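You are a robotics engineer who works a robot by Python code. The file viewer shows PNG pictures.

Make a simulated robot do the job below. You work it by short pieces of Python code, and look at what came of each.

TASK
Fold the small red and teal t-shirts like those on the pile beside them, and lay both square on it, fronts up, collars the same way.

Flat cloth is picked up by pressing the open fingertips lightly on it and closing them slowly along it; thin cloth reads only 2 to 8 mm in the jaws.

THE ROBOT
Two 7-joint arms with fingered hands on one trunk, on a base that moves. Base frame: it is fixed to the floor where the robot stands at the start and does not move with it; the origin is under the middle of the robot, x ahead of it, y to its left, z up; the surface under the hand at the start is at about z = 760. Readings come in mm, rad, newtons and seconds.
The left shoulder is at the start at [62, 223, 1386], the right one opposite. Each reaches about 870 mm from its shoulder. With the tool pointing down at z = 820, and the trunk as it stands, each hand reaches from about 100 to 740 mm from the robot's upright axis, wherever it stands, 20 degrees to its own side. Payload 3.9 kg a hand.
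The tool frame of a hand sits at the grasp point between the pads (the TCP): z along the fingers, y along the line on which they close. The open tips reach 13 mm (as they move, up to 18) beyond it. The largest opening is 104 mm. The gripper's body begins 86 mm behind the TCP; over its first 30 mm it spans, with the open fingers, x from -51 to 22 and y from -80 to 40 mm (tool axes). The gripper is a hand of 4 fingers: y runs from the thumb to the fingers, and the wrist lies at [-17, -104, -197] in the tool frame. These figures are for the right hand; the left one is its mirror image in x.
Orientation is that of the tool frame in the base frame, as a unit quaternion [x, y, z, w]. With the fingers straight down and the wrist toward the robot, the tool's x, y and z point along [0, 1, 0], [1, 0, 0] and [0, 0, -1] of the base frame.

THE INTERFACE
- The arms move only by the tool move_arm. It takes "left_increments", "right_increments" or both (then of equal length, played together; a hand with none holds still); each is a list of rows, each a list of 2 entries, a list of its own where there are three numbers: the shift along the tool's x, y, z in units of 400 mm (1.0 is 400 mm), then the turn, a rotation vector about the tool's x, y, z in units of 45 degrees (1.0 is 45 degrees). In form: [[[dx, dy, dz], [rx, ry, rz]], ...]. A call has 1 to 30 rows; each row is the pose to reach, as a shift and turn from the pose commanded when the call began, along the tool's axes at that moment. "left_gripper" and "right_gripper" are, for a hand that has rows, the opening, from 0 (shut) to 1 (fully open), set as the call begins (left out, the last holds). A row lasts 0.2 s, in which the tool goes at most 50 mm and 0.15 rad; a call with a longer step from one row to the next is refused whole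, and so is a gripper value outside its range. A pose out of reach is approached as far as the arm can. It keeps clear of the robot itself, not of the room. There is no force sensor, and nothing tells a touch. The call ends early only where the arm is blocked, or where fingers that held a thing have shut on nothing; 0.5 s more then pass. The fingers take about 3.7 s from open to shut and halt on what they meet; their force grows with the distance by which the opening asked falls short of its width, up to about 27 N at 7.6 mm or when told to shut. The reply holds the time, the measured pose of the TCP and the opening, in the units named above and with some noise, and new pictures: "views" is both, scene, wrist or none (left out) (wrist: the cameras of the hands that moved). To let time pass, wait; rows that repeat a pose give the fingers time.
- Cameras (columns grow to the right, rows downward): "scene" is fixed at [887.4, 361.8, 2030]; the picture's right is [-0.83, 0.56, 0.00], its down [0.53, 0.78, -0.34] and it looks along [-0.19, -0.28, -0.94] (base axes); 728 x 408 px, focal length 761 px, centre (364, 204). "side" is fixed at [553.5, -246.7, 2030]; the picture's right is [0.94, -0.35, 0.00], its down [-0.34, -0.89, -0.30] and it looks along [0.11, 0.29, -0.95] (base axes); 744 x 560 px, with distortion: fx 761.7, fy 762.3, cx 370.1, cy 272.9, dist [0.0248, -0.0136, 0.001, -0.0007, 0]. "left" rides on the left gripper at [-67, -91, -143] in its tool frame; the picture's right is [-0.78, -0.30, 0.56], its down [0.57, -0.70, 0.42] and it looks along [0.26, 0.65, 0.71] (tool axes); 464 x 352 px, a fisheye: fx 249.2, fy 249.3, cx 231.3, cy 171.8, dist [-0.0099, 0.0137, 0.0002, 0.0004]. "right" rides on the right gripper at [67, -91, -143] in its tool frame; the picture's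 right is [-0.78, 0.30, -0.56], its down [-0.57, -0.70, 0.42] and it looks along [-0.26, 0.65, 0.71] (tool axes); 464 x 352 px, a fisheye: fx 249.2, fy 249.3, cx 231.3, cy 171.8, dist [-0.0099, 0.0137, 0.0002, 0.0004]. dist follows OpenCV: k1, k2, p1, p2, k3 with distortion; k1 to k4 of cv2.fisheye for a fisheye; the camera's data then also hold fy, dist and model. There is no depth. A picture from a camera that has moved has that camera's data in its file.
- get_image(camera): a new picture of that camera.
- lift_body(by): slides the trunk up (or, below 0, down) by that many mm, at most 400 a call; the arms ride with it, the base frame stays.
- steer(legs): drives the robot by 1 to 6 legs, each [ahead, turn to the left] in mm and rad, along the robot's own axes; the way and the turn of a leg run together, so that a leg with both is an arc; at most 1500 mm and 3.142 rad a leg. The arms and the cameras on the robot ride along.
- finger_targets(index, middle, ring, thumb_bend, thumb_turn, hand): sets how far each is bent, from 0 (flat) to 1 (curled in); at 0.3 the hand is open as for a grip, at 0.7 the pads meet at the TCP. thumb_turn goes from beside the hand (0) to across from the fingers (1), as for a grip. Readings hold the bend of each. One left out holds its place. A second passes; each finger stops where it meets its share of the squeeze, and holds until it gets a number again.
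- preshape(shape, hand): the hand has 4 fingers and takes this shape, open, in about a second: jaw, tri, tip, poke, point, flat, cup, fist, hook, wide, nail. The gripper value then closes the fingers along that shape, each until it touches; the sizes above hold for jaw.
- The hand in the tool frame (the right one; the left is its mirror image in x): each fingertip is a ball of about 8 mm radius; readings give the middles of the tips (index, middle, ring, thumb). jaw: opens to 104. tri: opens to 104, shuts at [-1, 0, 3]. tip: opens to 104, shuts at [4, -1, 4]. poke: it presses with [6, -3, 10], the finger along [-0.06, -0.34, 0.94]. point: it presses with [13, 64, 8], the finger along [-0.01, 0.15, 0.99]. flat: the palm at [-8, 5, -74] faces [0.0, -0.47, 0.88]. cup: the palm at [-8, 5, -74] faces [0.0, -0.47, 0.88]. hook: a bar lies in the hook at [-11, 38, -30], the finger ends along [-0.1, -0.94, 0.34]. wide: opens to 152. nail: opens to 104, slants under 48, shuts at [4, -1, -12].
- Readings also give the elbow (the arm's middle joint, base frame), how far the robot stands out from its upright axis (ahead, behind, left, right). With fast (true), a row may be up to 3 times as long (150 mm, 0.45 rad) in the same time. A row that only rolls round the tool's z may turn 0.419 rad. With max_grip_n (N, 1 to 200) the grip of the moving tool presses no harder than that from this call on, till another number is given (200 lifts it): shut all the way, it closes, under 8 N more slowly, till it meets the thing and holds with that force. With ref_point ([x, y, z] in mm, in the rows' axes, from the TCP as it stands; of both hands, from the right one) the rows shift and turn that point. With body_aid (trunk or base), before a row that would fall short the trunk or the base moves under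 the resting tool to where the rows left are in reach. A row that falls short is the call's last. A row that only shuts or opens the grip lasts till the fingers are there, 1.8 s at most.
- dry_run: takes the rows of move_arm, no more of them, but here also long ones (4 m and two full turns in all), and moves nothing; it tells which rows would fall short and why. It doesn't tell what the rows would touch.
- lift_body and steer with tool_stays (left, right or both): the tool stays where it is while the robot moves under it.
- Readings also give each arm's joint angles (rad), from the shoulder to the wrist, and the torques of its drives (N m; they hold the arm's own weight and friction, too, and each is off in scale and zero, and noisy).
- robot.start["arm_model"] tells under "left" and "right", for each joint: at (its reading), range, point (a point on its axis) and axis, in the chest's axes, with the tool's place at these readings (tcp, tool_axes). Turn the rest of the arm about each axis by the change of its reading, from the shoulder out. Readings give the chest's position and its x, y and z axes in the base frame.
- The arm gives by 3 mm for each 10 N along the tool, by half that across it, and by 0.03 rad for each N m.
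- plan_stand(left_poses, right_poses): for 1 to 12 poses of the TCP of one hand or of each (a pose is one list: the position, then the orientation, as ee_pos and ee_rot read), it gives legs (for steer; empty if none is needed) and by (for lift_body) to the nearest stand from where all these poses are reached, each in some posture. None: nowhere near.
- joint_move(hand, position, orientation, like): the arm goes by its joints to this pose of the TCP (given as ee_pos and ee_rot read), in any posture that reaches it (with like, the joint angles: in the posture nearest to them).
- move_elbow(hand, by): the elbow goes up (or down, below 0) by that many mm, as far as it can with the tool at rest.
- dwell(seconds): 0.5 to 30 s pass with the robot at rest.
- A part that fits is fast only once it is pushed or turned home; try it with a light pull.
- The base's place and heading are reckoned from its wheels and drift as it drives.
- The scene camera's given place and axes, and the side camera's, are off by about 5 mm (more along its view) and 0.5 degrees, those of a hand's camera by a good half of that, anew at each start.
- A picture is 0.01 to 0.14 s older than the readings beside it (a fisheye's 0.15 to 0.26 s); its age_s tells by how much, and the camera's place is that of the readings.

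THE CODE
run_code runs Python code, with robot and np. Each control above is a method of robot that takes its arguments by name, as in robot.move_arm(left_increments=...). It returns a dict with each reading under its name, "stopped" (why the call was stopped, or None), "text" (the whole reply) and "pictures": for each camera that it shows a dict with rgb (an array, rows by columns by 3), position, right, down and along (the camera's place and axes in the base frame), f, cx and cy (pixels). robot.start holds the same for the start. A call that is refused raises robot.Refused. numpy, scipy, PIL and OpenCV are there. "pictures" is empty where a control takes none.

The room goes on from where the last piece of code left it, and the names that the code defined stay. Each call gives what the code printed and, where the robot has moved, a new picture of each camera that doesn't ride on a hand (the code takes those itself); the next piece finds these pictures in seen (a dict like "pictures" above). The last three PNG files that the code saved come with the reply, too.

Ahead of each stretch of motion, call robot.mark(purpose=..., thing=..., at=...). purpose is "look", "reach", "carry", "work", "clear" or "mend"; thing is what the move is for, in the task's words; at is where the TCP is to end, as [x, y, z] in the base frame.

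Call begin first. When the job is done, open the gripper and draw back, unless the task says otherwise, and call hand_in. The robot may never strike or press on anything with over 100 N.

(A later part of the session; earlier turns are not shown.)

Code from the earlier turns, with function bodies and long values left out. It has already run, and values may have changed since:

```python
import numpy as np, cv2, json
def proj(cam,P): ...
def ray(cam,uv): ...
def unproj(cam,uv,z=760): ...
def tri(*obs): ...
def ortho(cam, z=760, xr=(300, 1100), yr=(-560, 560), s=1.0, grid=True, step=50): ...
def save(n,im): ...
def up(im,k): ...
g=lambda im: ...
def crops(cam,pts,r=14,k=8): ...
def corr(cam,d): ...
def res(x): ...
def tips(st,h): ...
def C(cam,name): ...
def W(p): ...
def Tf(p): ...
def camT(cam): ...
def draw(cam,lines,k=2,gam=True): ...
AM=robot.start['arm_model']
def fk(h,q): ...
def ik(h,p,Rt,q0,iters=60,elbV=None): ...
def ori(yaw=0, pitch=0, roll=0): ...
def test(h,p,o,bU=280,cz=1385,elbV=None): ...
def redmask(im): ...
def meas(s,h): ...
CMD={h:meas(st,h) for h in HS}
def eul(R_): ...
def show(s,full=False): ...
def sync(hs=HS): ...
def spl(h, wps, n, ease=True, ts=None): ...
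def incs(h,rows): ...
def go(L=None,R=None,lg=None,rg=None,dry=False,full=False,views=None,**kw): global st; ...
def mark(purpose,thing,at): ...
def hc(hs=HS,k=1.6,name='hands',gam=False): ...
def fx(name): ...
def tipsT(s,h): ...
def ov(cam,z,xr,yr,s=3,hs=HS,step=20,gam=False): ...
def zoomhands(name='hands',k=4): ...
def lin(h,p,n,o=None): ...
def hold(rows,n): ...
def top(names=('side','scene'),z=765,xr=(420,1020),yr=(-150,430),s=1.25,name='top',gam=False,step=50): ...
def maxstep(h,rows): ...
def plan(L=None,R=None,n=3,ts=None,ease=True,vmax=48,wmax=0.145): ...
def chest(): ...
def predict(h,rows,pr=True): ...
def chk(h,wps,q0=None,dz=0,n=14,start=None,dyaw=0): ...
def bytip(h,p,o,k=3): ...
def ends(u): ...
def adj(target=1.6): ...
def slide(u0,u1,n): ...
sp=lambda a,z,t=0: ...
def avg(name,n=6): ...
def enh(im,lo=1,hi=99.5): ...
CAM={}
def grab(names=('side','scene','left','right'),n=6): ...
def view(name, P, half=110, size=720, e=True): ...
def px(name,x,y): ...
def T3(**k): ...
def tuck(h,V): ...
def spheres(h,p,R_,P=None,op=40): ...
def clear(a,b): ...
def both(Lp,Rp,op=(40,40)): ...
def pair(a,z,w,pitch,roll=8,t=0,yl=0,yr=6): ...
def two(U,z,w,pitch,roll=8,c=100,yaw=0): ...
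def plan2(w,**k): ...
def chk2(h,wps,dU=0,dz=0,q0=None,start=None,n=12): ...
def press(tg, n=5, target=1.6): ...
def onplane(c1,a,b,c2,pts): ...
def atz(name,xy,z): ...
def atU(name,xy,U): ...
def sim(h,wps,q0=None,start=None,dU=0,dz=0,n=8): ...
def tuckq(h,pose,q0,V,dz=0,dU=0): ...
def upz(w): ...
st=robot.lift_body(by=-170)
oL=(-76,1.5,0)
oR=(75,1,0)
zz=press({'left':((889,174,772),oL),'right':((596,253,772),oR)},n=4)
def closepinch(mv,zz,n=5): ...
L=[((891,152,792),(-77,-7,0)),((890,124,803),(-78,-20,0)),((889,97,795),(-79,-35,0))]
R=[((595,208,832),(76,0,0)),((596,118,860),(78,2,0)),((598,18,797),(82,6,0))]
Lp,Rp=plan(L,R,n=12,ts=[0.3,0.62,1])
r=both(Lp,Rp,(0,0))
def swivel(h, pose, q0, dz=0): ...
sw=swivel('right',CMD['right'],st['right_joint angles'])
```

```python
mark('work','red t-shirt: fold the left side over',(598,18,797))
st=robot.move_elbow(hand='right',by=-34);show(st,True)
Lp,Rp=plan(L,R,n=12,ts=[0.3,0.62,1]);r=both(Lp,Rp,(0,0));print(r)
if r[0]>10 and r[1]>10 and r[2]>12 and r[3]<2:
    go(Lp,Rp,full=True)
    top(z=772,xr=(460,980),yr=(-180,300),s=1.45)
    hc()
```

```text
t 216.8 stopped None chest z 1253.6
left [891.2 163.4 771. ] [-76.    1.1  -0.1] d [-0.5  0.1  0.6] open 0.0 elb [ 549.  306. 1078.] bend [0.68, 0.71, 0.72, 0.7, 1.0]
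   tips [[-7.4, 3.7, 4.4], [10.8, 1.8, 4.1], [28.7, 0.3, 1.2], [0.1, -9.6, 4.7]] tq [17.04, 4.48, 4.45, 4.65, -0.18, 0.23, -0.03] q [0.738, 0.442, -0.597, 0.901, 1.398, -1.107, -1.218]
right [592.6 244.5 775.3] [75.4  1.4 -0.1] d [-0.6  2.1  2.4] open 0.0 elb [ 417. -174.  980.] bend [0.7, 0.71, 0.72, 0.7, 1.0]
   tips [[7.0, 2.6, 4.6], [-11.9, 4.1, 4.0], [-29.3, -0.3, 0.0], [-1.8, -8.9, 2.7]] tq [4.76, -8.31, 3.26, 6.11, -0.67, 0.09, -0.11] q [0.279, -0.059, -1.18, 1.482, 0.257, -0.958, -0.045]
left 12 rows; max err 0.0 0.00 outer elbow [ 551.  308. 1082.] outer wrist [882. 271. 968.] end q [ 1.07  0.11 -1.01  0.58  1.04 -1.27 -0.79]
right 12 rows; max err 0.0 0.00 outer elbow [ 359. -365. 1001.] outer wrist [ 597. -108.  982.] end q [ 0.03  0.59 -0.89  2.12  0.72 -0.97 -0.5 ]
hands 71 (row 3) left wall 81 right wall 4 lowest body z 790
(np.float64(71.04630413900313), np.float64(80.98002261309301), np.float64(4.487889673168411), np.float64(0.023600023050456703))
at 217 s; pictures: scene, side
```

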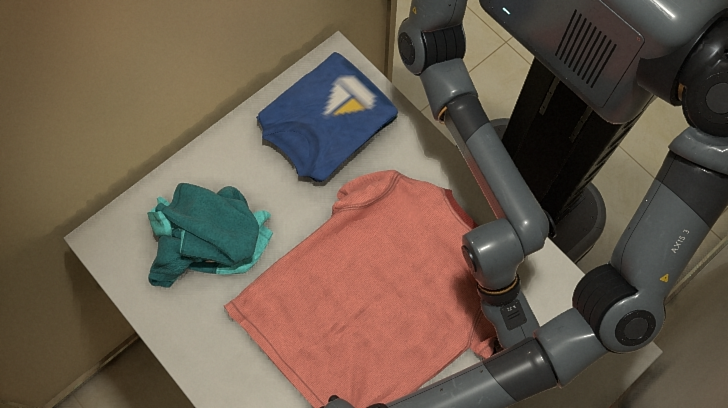

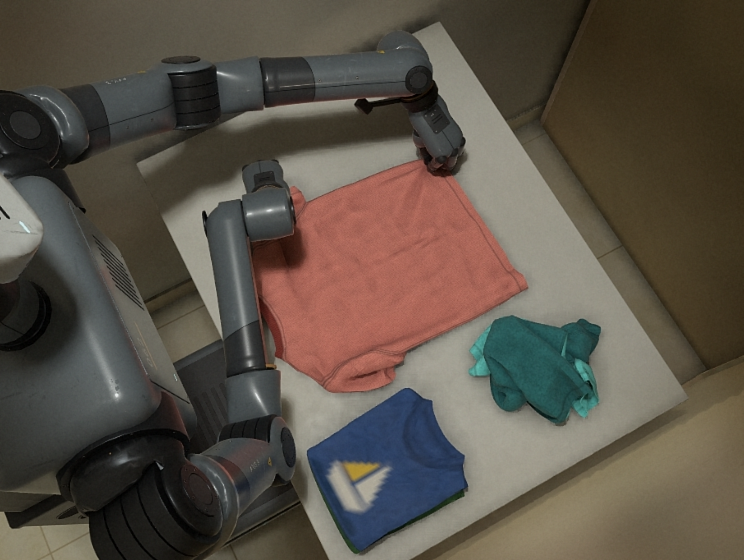

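```python
for ye,pe in [(78,0),(76,-4),(74,-8)]:
    R=[((595,208,832),(75,-2,0)),((596,118,860),(75,-4,0)),((598,20,797),(ye,pe,0))]
    Lp,Rp=plan(L,R,n=12,ts=[0.3,0.62,1]);r=both(Lp,Rp,(0,0));print(r)
    if r[2]>28:break
if r[0]>10 and r[1]>10 and r[2]>20 and r[3]<2:
    go(Lp,Rp,full=True)
    top(z=772,xr=(460,980),yr=(-180,300),s=1.45)
    hc()
```

```text
left 12 rows; max err 0.0 0.00 outer elbow [ 551.  308. 1082.] outer wrist [882. 271. 968.] end q [ 1.07  0.11 -1.01  0.58  1.04 -1.27 -0.79]
right 12 rows; max err 0.0 0.00 outer elbow [ 357. -345.  991.] outer wrist [593. -86. 994.] end q [ 0.03  0.52 -0.91  2.11  0.55 -1.09 -0.37]
hands 69 (row 3) left wall 81 right wall 24 lowest body z 790
(np.float64(69.30406253482056), np.float64(80.98002261309301), np.float64(23.774049659741536), np.float64(0.023600023050456703))
left 12 rows; max err 0.0 0.00 outer elbow [ 551.  308. 1082.] outer wrist [882. 271. 968.] end q [ 1.07  0.11 -1.01  0.58  1.04 -1.27 -0.79]
right 12 rows; max err 0.0 0.00 outer elbow [ 363. -336.  988.] outer wrist [ 592.  -72. 1000.] end q [ 0.05  0.48 -0.93  2.1   0.48 -1.16 -0.29]
hands 69 (row 3) left wall 81 right wall 33 lowest body z 790
(np.float64(69.30406253482056), np.float64(80.98002261309301), np.float64(33.27020245086243), np.float64(0.023600023050456703))
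t 220.4 stopped None chest z 1253.9
left [889.1  96.3 794.1] [-79.6 -35.1  -0.4] d [ 0.1 -0.7 -0.9] open 0.0 elb [ 596.  179. 1127.] bend [0.69, 0.72, 0.72, 0.7, 1.0]
   tips [[-7.3, 3.7, 4.4], [11.1, 1.0, 3.9], [28.7, 0.3, 1.2], [0.1, -9.6, 4.7]] tq [19.54, 2.9, 3.21, 3.35, -0.76, 0.01, -0.06] q [1.077, 0.098, -1.0, 0.552, 1.04, -1.271, -0.801]
right [599.4  21.1 795.3] [76.2 -3.9  0. ] d [ 1.4  1.1 -1.7] open 0.0 elb [ 406. -369. 1013.] bend [0.7, 0.71, 0.72, 0.7, 1.0]
   tips [[6.8, 2.2, 4.5], [-11.9, 4.1, 4.0], [-29.3, -0.3, 0.0], [-1.8, -8.9, 2.7]] tq [4.54, 2.09, 6.74, 7.46, -0.68, 0.76, -0.01] q [0.202, 0.627, -1.072, 2.11, 0.531, -1.044, -0.124]
at 221 s; pictures: scene, side, top.png, hands.png
```

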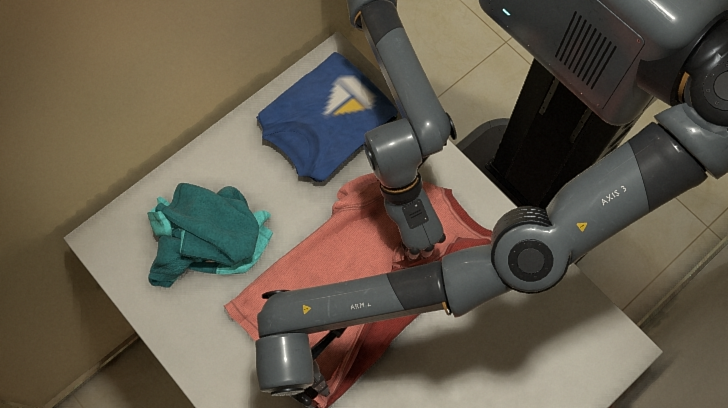

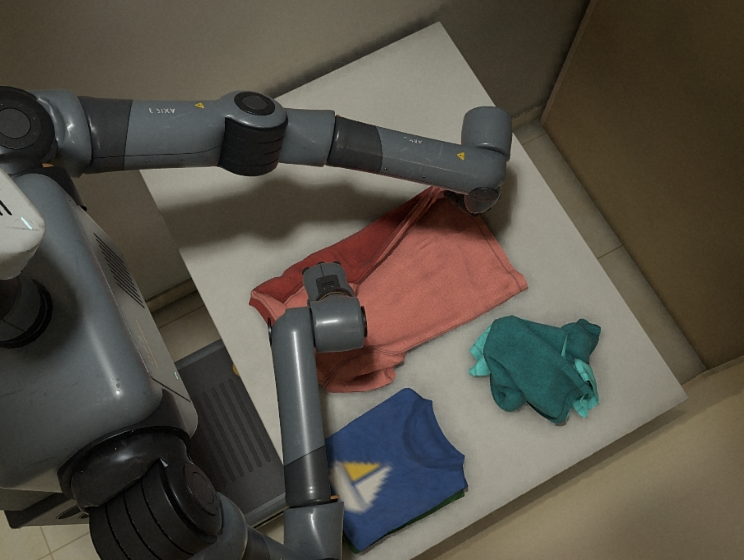

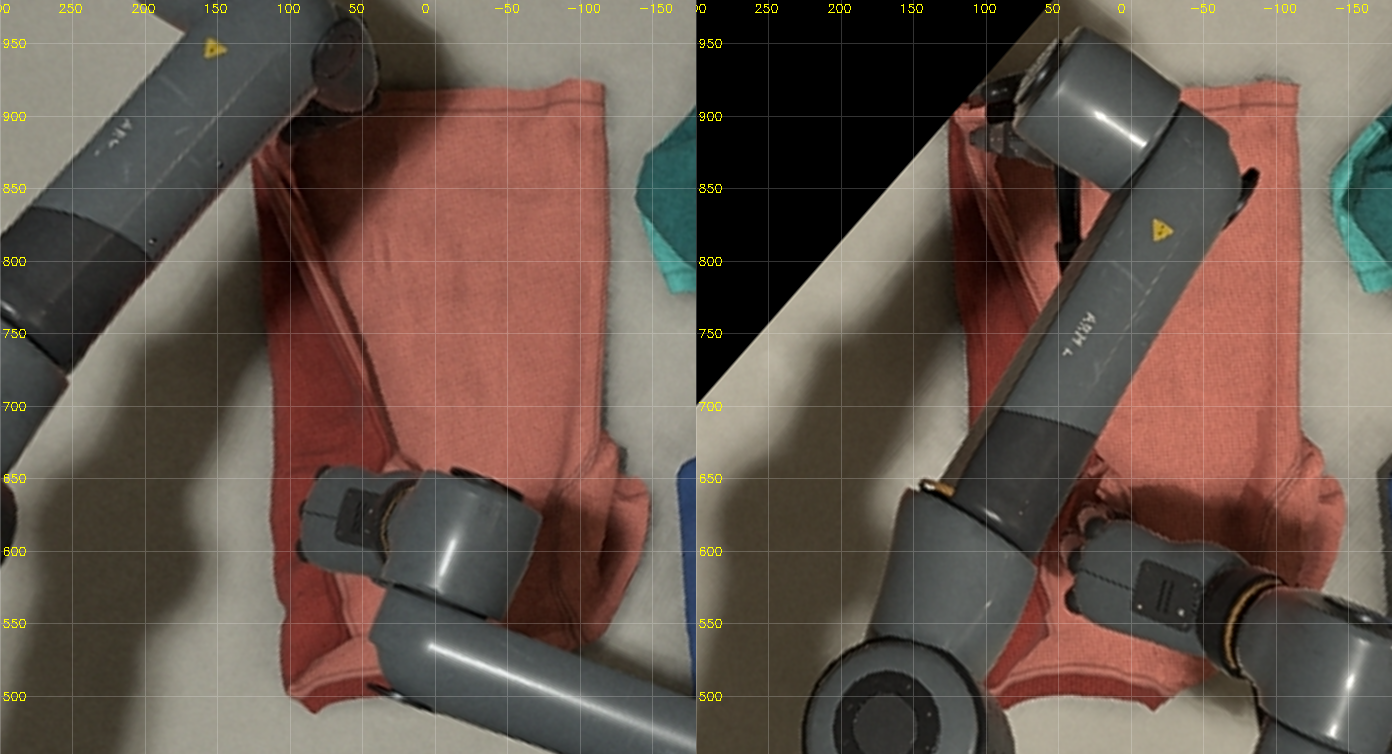

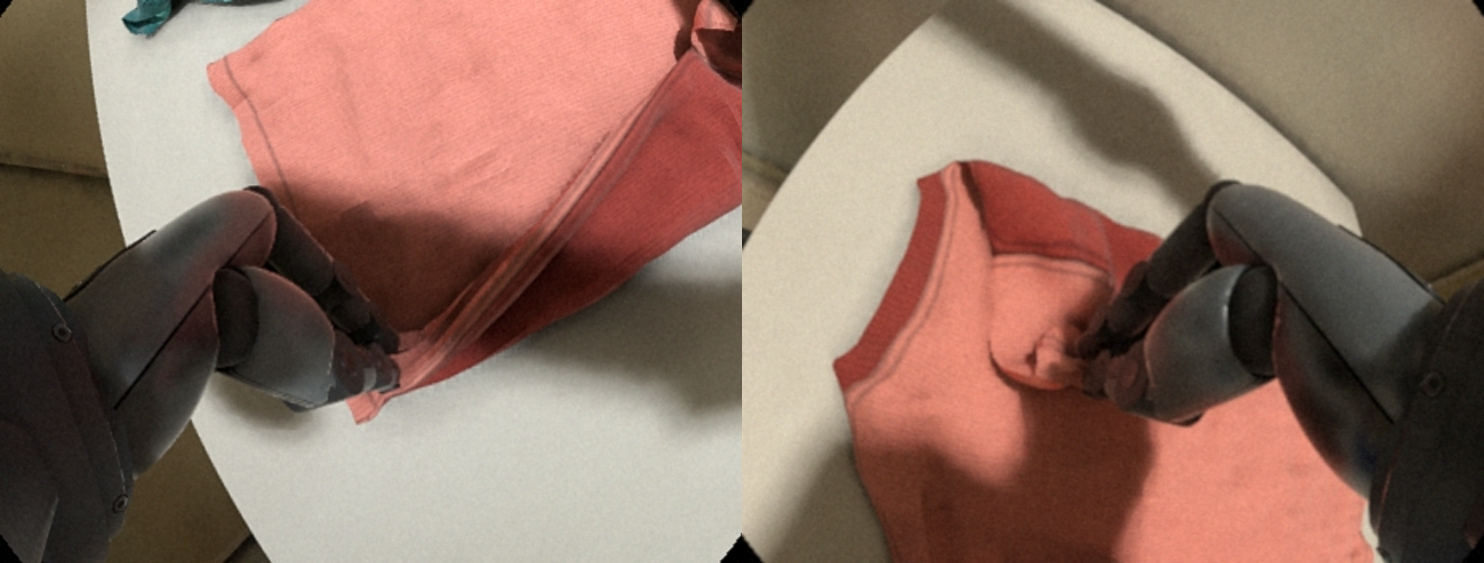

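```python
Lp,Rp=plan(None,[((598,34,806),(76,-5,0)),((597,50,800),(76,-6,0))],n=4);r=both(None,Rp,(0,0))
go(None,Rp,full=True)
top(z=772,xr=(460,980),yr=(-180,300),s=1.45)
hc()
```

```text
left 1 rows; max err 0.0 0.00 outer elbow [ 595.  187. 1124.] outer wrist [ 911.   73. 1016.] end q [ 1.06  0.12 -1.    0.59  1.03 -1.28 -0.78]
right 4 rows; max err 0.0 0.00 outer elbow [ 408. -365. 1013.] outer wrist [ 593.  -67. 1005.] end q [ 0.25  0.53 -1.11  2.06  0.48 -1.12 -0.06]
hands 127 (row 3) left wall 202 right wall 4 lowest body z 793
t 221.7 stopped None chest z 1253.8
left [888.   95.4 793.8] [-79.6 -35.2  -0.4] d [-1.  -1.6 -1.2] open 0.0 elb [ 595.  180. 1126.] bend [0.69, 0.72, 0.72, 0.7, 1.0]
   tips [[-7.3, 3.7, 4.4], [11.1, 1.0, 3.9], [28.7, 0.3, 1.2], [0.1, -9.6, 4.7]] tq [20.19, 2.17, 3.35, 3.23, -0.74, 0.03, -0.02] q [1.072, 0.101, -1.0, 0.562, 1.037, -1.272, -0.798]
right [597.8  50.1 798.9] [76.2 -5.9  0.2] d [ 0.8  0.1 -1.1] open 0.0 elb [ 422. -340. 1003.] bend [0.7, 0.71, 0.72, 0.7, 1.0]
   tips [[6.8, 2.2, 4.5], [-11.9, 4.1, 4.0], [-29.3, -0.3, 0.0], [-1.8, -8.9, 2.7]] tq [5.63, -0.87, 6.38, 8.23, -0.77, 0.95, -0.03] q [0.257, 0.524, -1.114, 2.056, 0.49, -1.122, -0.066]
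at 222 s; pictures: scene, side, top.png, hands.png
```

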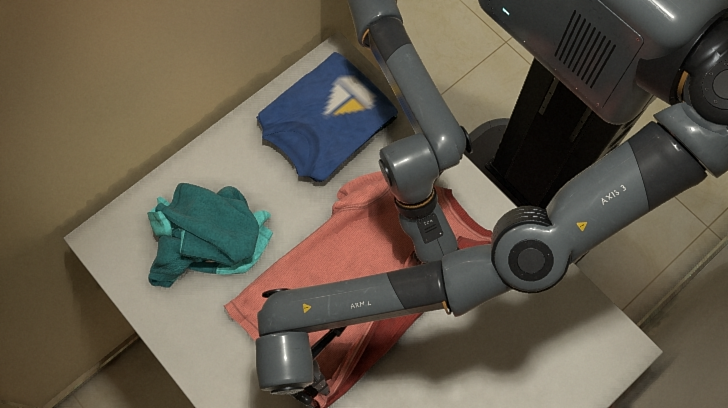

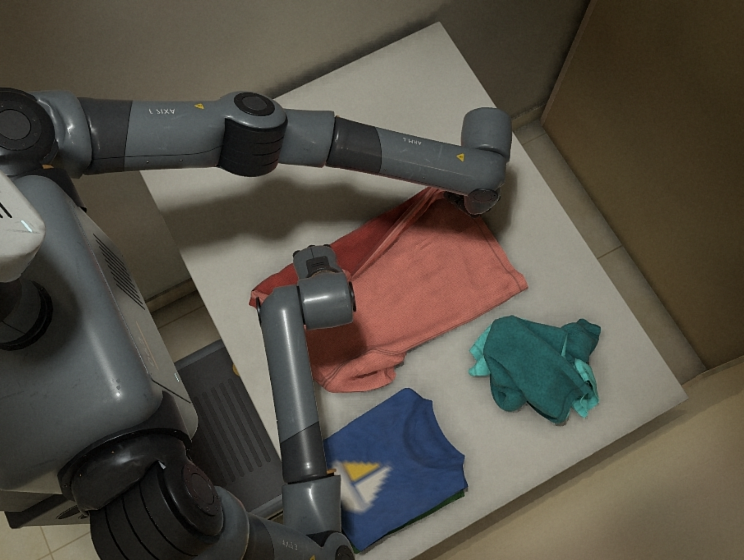

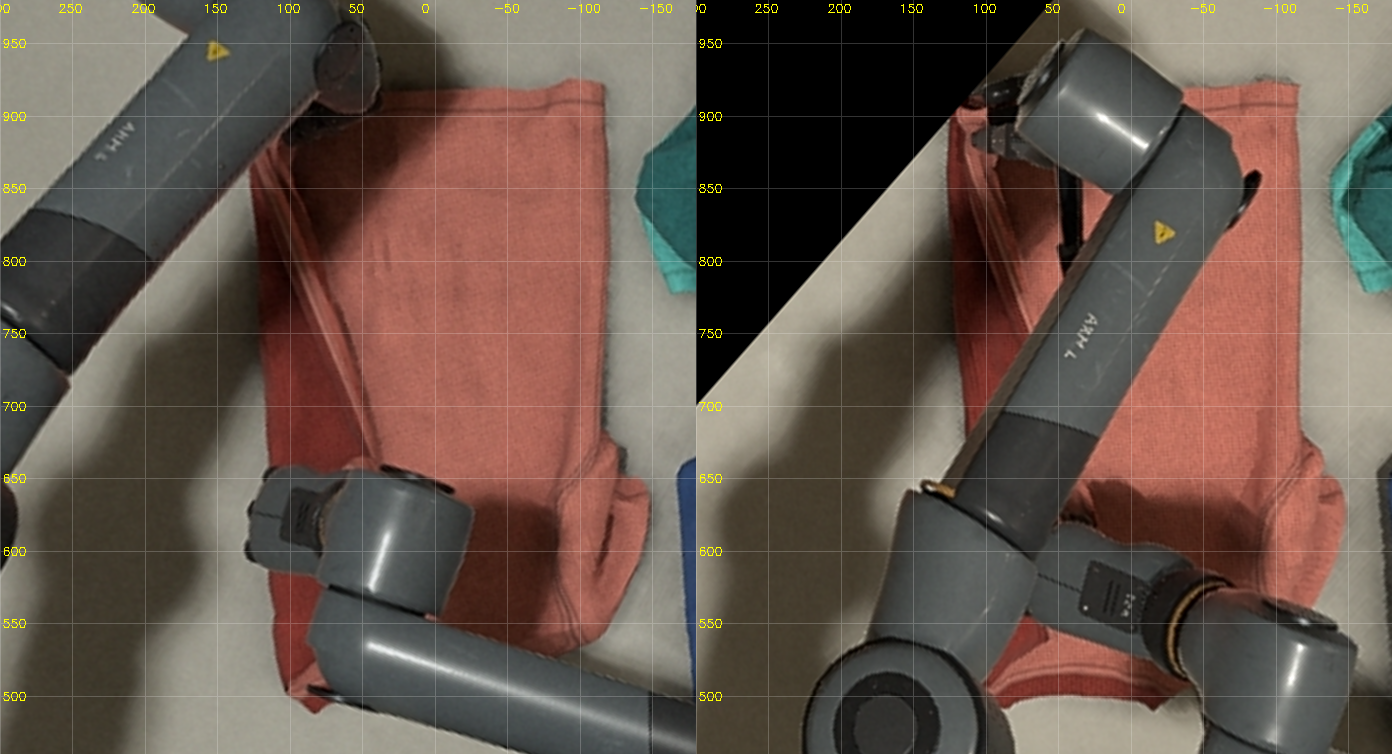

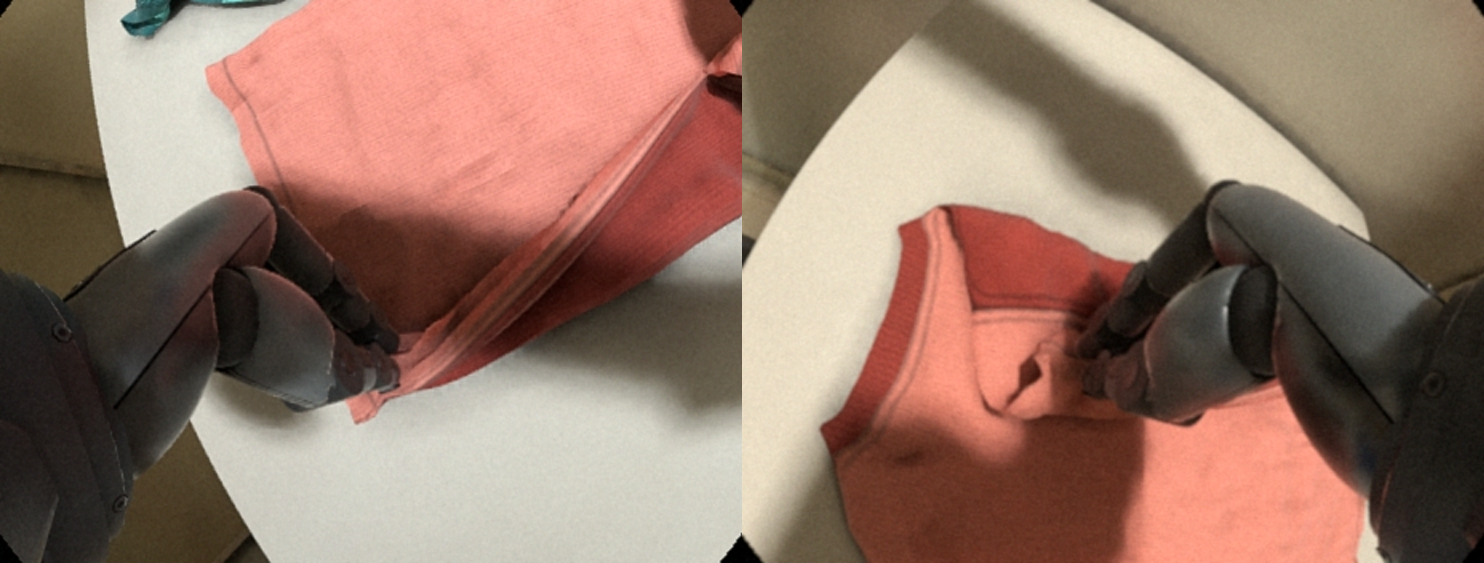

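```python
Lp,Rp=plan(None,[((597,85,845),(76,-5,0)),((597,112,870),(76,-5,0)),((598,76,846),(76,-5,0)),((598,42,796),(76,-6,0))],n=10);r=both(None,Rp,(0,0))
mark('work','red t-shirt: fold the left side over',(598,42,796))
go(None,Rp,full=True)
top(z=772,xr=(460,980),yr=(-180,300),s=1.45)
hc()
```

```text
left 1 rows; max err 0.0 0.00 outer elbow [ 595.  186. 1124.] outer wrist [ 911.   74. 1016.] end q [ 1.06  0.12 -1.    0.59  1.03 -1.27 -0.78]
right 10 rows; max err 0.0 0.00 outer elbow [ 418. -345. 1004.] outer wrist [ 594.  -43. 1002.] end q [ 0.24  0.54 -1.11  2.06  0.49 -1.11 -0.08]
hands 52 (row 4) left wall 203 right wall 24 lowest body z 793
t 224.2 stopped None chest z 1253.8
left [888.   95.5 793.8] [-79.6 -35.2  -0.4] d [-1.  -1.5 -1.2] open 0.0 elb [ 595.  180. 1126.] bend [0.69, 0.71, 0.72, 0.7, 1.0]
   tips [[-7.3, 3.7, 4.4], [11.1, 1.0, 3.9], [28.7, 0.3, 1.2], [0.1, -9.6, 4.7]] tq [19.82, 2.59, 3.46, 3.31, -0.78, 0.04, -0.04] q [1.072, 0.101, -1.0, 0.56, 1.037, -1.272, -0.798]
right [599.   42.1 794.8] [76.3 -6.  -0.2] d [ 1.   0.1 -1.2] open 0.0 elb [ 420. -346. 1005.] bend [0.7, 0.71, 0.72, 0.7, 1.0]
   tips [[6.8, 2.2, 4.5], [-11.9, 4.1, 4.0], [-29.3, -0.3, 0.0], [-1.8, -8.9, 2.7]] tq [5.79, -0.42, 6.11, 8.23, -0.91, 0.88, -0.02] q [0.248, 0.546, -1.11, 2.059, 0.492, -1.105, -0.079]
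at 224 s; pictures: scene, side, top.png, hands.png
```

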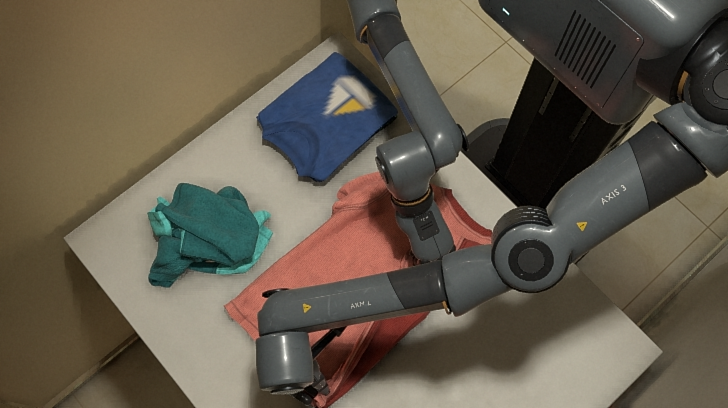

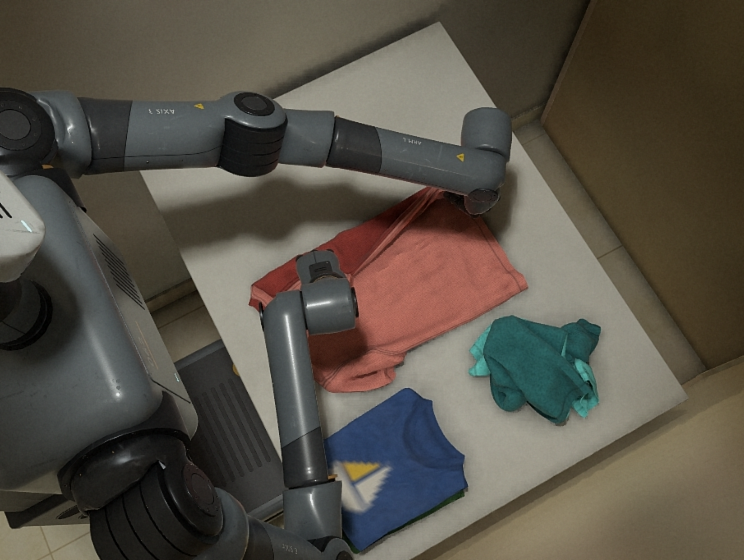

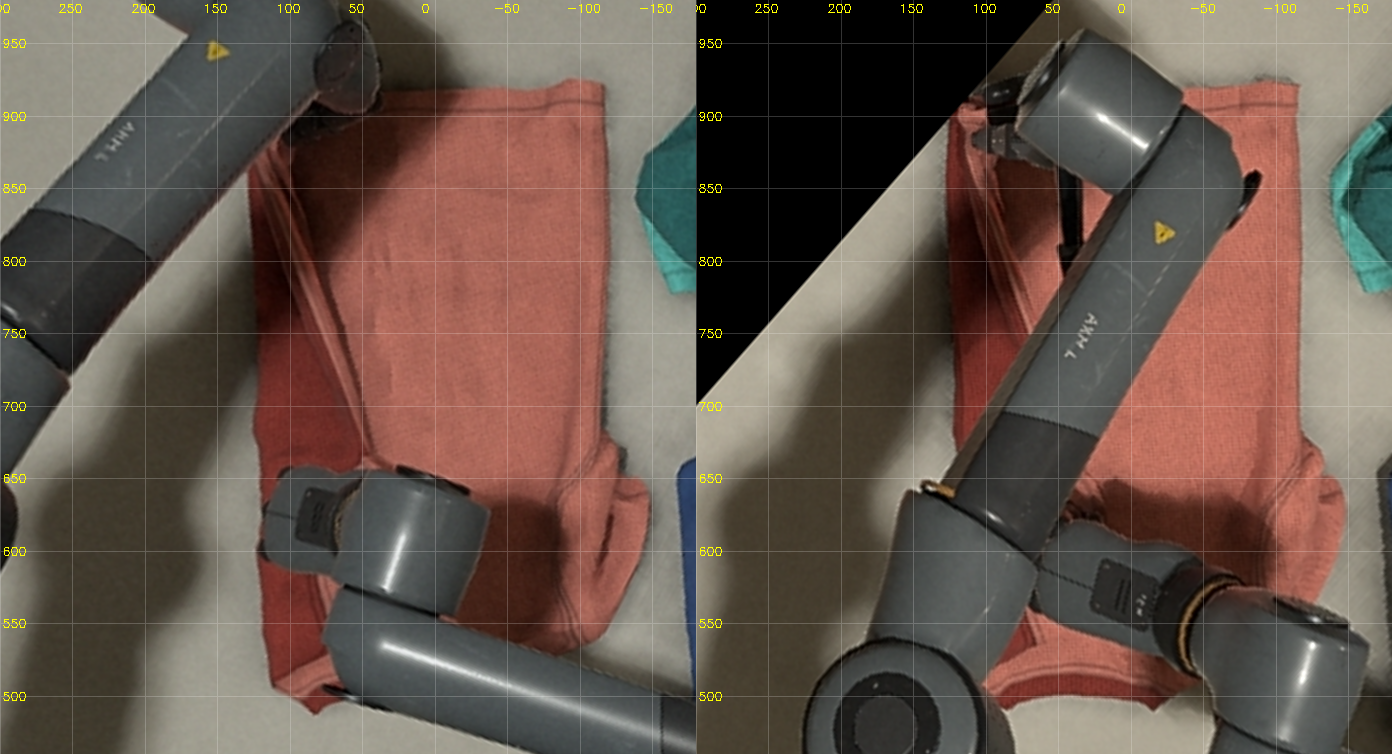

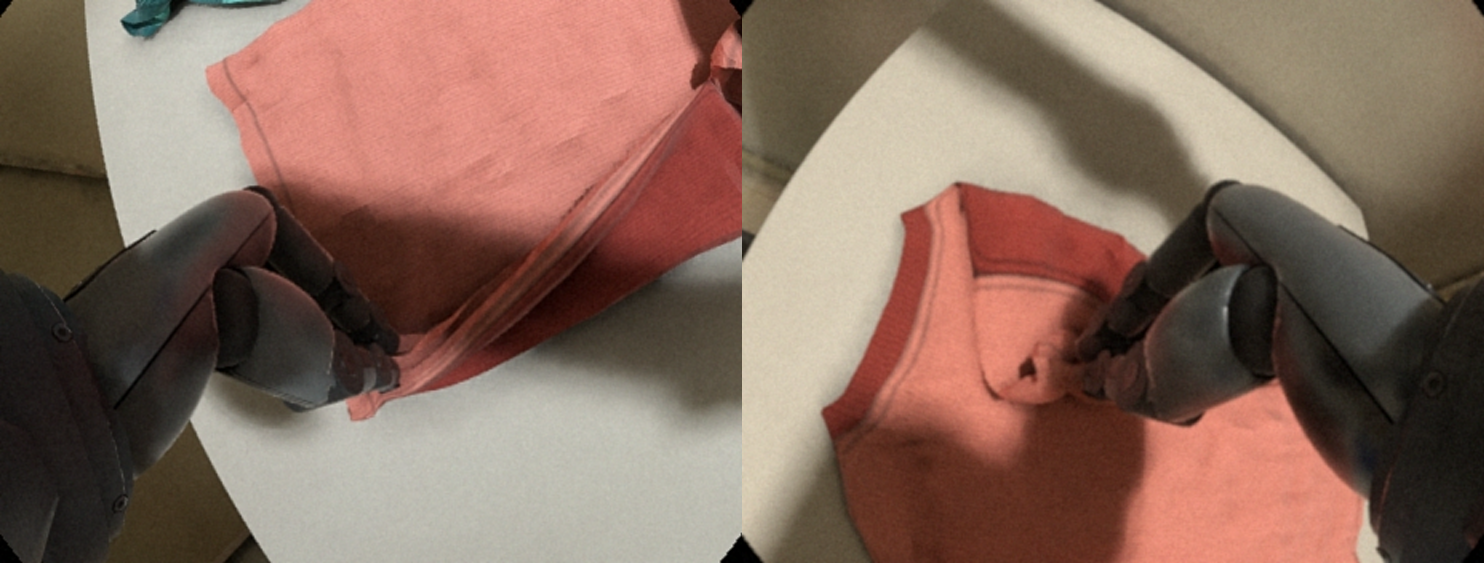

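```python
L=[((889,92,795),(-79,-33,0)),((889,70,787),(-79,-12,0)),((889,32,784),(-78,0,0)),((885,15,815),(-76,0,0))]
R=[((599,42,795),(76,-8,0)),((606,22,788),(72,-14,0)),((620,-8,786),(66,-18,0)),((640,-22,820),(62,-18,0))]
Lp,Rp=plan(L,R,n=11,ts=[0.3,0.55,0.8,1],ease=False);r=both(Lp,Rp,(30,30));print(r)
```

```text
left 13 rows; max err 0.0 0.00 outer elbow [ 558.  261. 1073.] outer wrist [887. 143. 987.] end q [ 0.78  0.3  -0.72  1.09  1.19 -1.06 -0.82]
right 13 rows; max err 0.0 0.00 outer elbow [ 437. -351. 1014.] outer wrist [ 637.  -64. 1039.] end q [ 0.3   0.57 -0.99  2.08  0.53 -1.38  0.11]
hands 102 (row 12) left wall 128 right wall 18 lowest body z 784
(np.float64(101.8267416850274), np.float64(128.41528906610637), np.float64(18.016524303018855), np.float64(0.026918285317590166))
at 224 s; pictures: none, as the robot has not moved
```

```python
R=[((599,42,795),(75,-9,0)),((608,24,788),(70,-16,0)),((624,0,786),(64,-20,0)),((650,-8,820),(60,-20,0))]
Lp,Rp=plan(L,R,n=11,ts=[0.3,0.55,0.8,1],ease=False);r=both(Lp,Rp,(30,30));print(r)
mark('clear','red t-shirt: let go and smooth the left flap',(885,15,815))
go(Lp,Rp,lg=0.3,rg=0.3)
top(z=772,xr=(460,980),yr=(-180,300),s=1.45)
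hc()
```

```text
left 13 rows; max err 0.0 0.00 outer elbow [ 558.  261. 1073.] outer wrist [887. 143. 987.] end q [ 0.78  0.3  -0.72  1.09  1.19 -1.06 -0.82]
right 13 rows; max err 0.0 0.00 outer elbow [ 419. -345. 1005.] outer wrist [ 649.  -43. 1040.] end q [ 0.34  0.5  -0.99  2.    0.52 -1.43  0.14]
hands 84 (row 12) left wall 128 right wall 24 lowest body z 784
(np.float64(83.91748000218979), np.float64(128.41528906610637), np.float64(23.82426625837013), np.float64(0.026918285317590166))
t 227.8 stopped None chest z 1253.4
left [884.5  15.5 814.7] [-76.2  -0.2  -0.2] d [-0.5  0.5 -0.3] open 32.1 elb [ 560.  262. 1075.] bend [0.58, 0.58, 0.58, 0.57, 1.0]
right [650.6  -7.5 818.5] [ 60.1 -19.8   0.2] d [ 0.6  0.5 -1.5] open 31.7 elb [ 452. -330. 1010.] bend [0.58, 0.58, 0.58, 0.58, 1.0]
at 228 s; pictures: scene, side, top.png, hands.png
```

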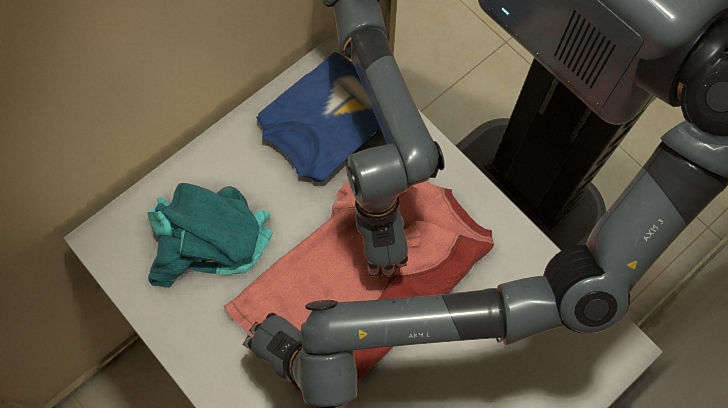

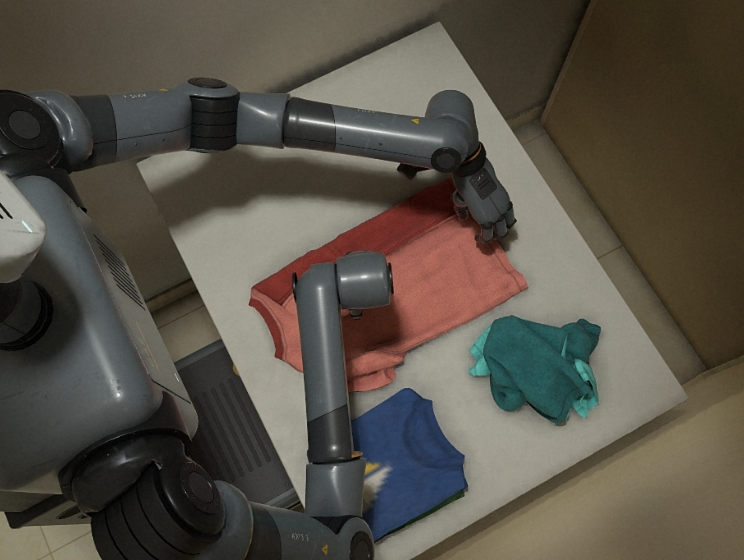

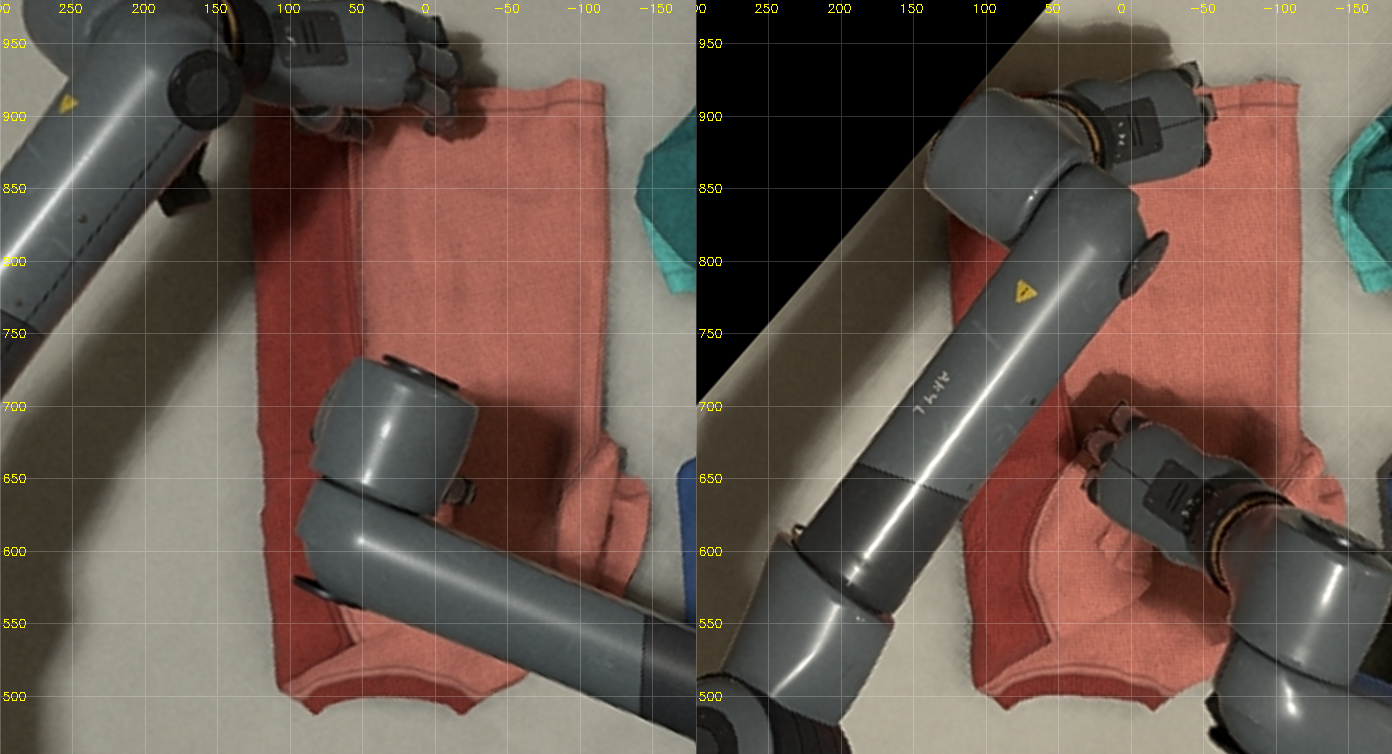

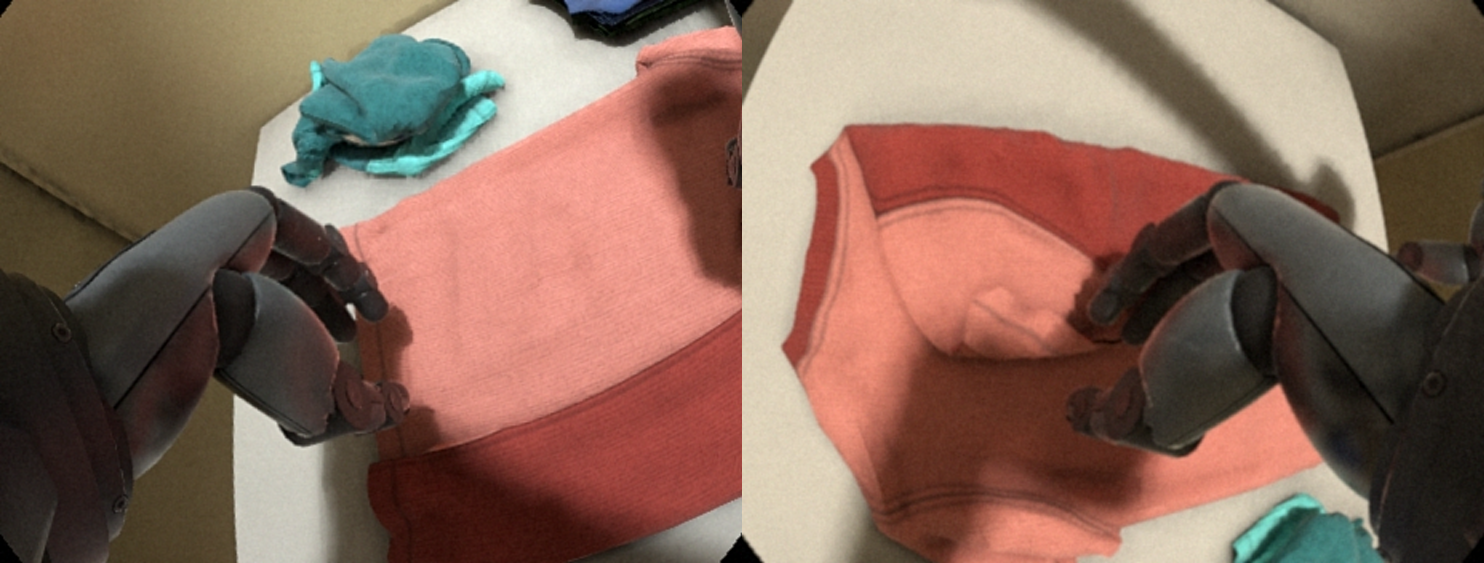

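```python
print(st['left_joint angles'],st['right_joint angles'])
for L,R,ts in [
 ([((850,85,850),(-66,-10,0)),((720,40,860),(-62,-20,0)),((595,-105,825),(-74,0,0))],[((730,-55,840),(60,-18,0)),((850,-85,840),(68,-8,0)),((891,-90,806),(76,0,0))],[0.3,0.62,1]),
 ([((850,85,850),(-60,-15,0)),((720,50,860),(-50,-25,0)),((595,-105,825),(-74,0,0))],[((740,-55,840),(55,-18,0)),((870,-85,840),(62,-8,0)),((891,-90,806),(76,0,0))],[0.3,0.62,1]),
 ]:
    Lp,Rp=plan(L,R,n=12,ts=ts);r=both(Lp,Rp,(30,30));print(r)
```

```text
[0.794, 0.305, -0.735, 1.087, 1.203, -1.056, -0.82] [0.347, 0.496, -0.991, 2.0, 0.522, -1.426, 0.14]
left 14 rows; max err 0.0 0.00 outer elbow [ 497.  340. 1046.] outer wrist [ 845.  158. 1056.] end q [ 0.31  0.43 -1.18  2.03  0.42 -1.07  0.04]
right 14 rows; max err 0.0 0.00 outer elbow [ 473. -345. 1029.] outer wrist [ 882. -195. 1003.] end q [ 0.72  0.44 -0.65  1.12  1.28 -1.09 -0.94]
hands 30 (row 6) left wall 49 right wall 24 lowest body z 823
(np.float64(30.063948983226602), np.float64(48.74288272957574), np.float64(23.56179899264049), np.float64(0.01886944505687592))
left 19 rows; max err 0.0 0.00 outer elbow [ 492.  332. 1038.] outer wrist [ 849.  142. 1060.] end q [ 0.34  0.45 -1.2   2.04  0.43 -1.06  0.08]
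right 19 rows; max err 0.0 0.00 outer elbow [ 472. -340. 1025.] outer wrist [ 882. -195. 1003.] end q [ 0.72  0.44 -0.65  1.12  1.27 -1.1  -0.94]
hands 30 (row 8) left wall 57 right wall 29 lowest body z 823
(np.float64(29.58139054708245), np.float64(56.70581658388164), np.float64(28.67857860697353), np.float64(0.02614080896830764))
at 228 s; pictures: none, as the robot has not moved
```

```python
L=[((850,90,850),(-66,-10,0)),((720,45,860),(-60,-20,0)),((595,-105,825),(-74,0,0))]
R=[((742,-52,840),(57,-18,0)),((860,-85,840),(66,-8,0)),((891,-90,806),(76,0,0))]
Lp,Rp=plan(L,R,n=12,ts=[0.28,0.58,1]);r=both(Lp,Rp,(30,30));print(r)
if r[0]>15 and r[1]>20 and r[2]>20 and r[3]<2:
    mark('reach','red t-shirt right side',(891,-90,806))
    go(Lp,Rp,full=True)
    grab(n=3)
    save('a',np.hstack([enh(ov(CAM['left'],772,(510,690),(-190,-10),s=4)),enh(ov(CAM['right'],769,(820,980),(-170,-10),s=4.5))]))
    P=(600,-120,775)
    save('b',np.hstack([view('left',P,100),view('side',P,110)]))
```

```text
left 14 rows; max err 0.0 0.00 outer elbow [ 500.  344. 1050.] outer wrist [ 843.  162. 1058.] end q [ 0.32  0.43 -1.18  2.03  0.42 -1.07  0.05]
right 14 rows; max err 0.0 0.00 outer elbow [ 480. -338. 1029.] outer wrist [ 882. -195. 1003.] end q [ 0.72  0.44 -0.65  1.12  1.27 -1.09 -0.94]
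hands 26 (row 5) left wall 45 right wall 31 lowest body z 823
(np.float64(26.00858137486422), np.float64(45.15399228870598), np.float64(30.685076427008482), np.float64(0.024704069457307545))
t 231.1 stopped None chest z 1253.4
left [ 593.7 -104.4  825.1] [-74.2   0.1  -0.2] d [-1.3  0.6  0.1] open 32.1 elb [427. 313. 996.] bend [0.58, 0.58, 0.58, 0.57, 1.0]
   tips [[-9.6, 22.3, 4.3], [10.4, 23.8, 3.9], [32.3, 23.8, 1.0], [0.3, -24.1, 3.1]] tq [7.56, -2.09, 4.4, 8.02, -0.9, 0.67, 0.08] q [0.305, 0.428, -1.175, 2.037, 0.424, -1.075, 0.037]
right [892.7 -88.2 804.8] [76.4  0.1 -0.2] d [ 1.7  1.8 -1.2] open 31.7 elb [ 554. -297. 1072.] bend [0.58, 0.58, 0.58, 0.58, 1.0]
   tips [[8.9, 23.6, 3.6], [-10.9, 24.7, 3.7], [-32.2, 24.0, -0.2], [0.0, -23.3, 3.4]] tq [12.68, 5.63, 8.37, 6.33, -0.21, 0.6, 0.04] q [0.723, 0.426, -0.644, 1.108, 1.272, -1.094, -0.958]
at 231 s; pictures: scene, side, a.png, b.png
```

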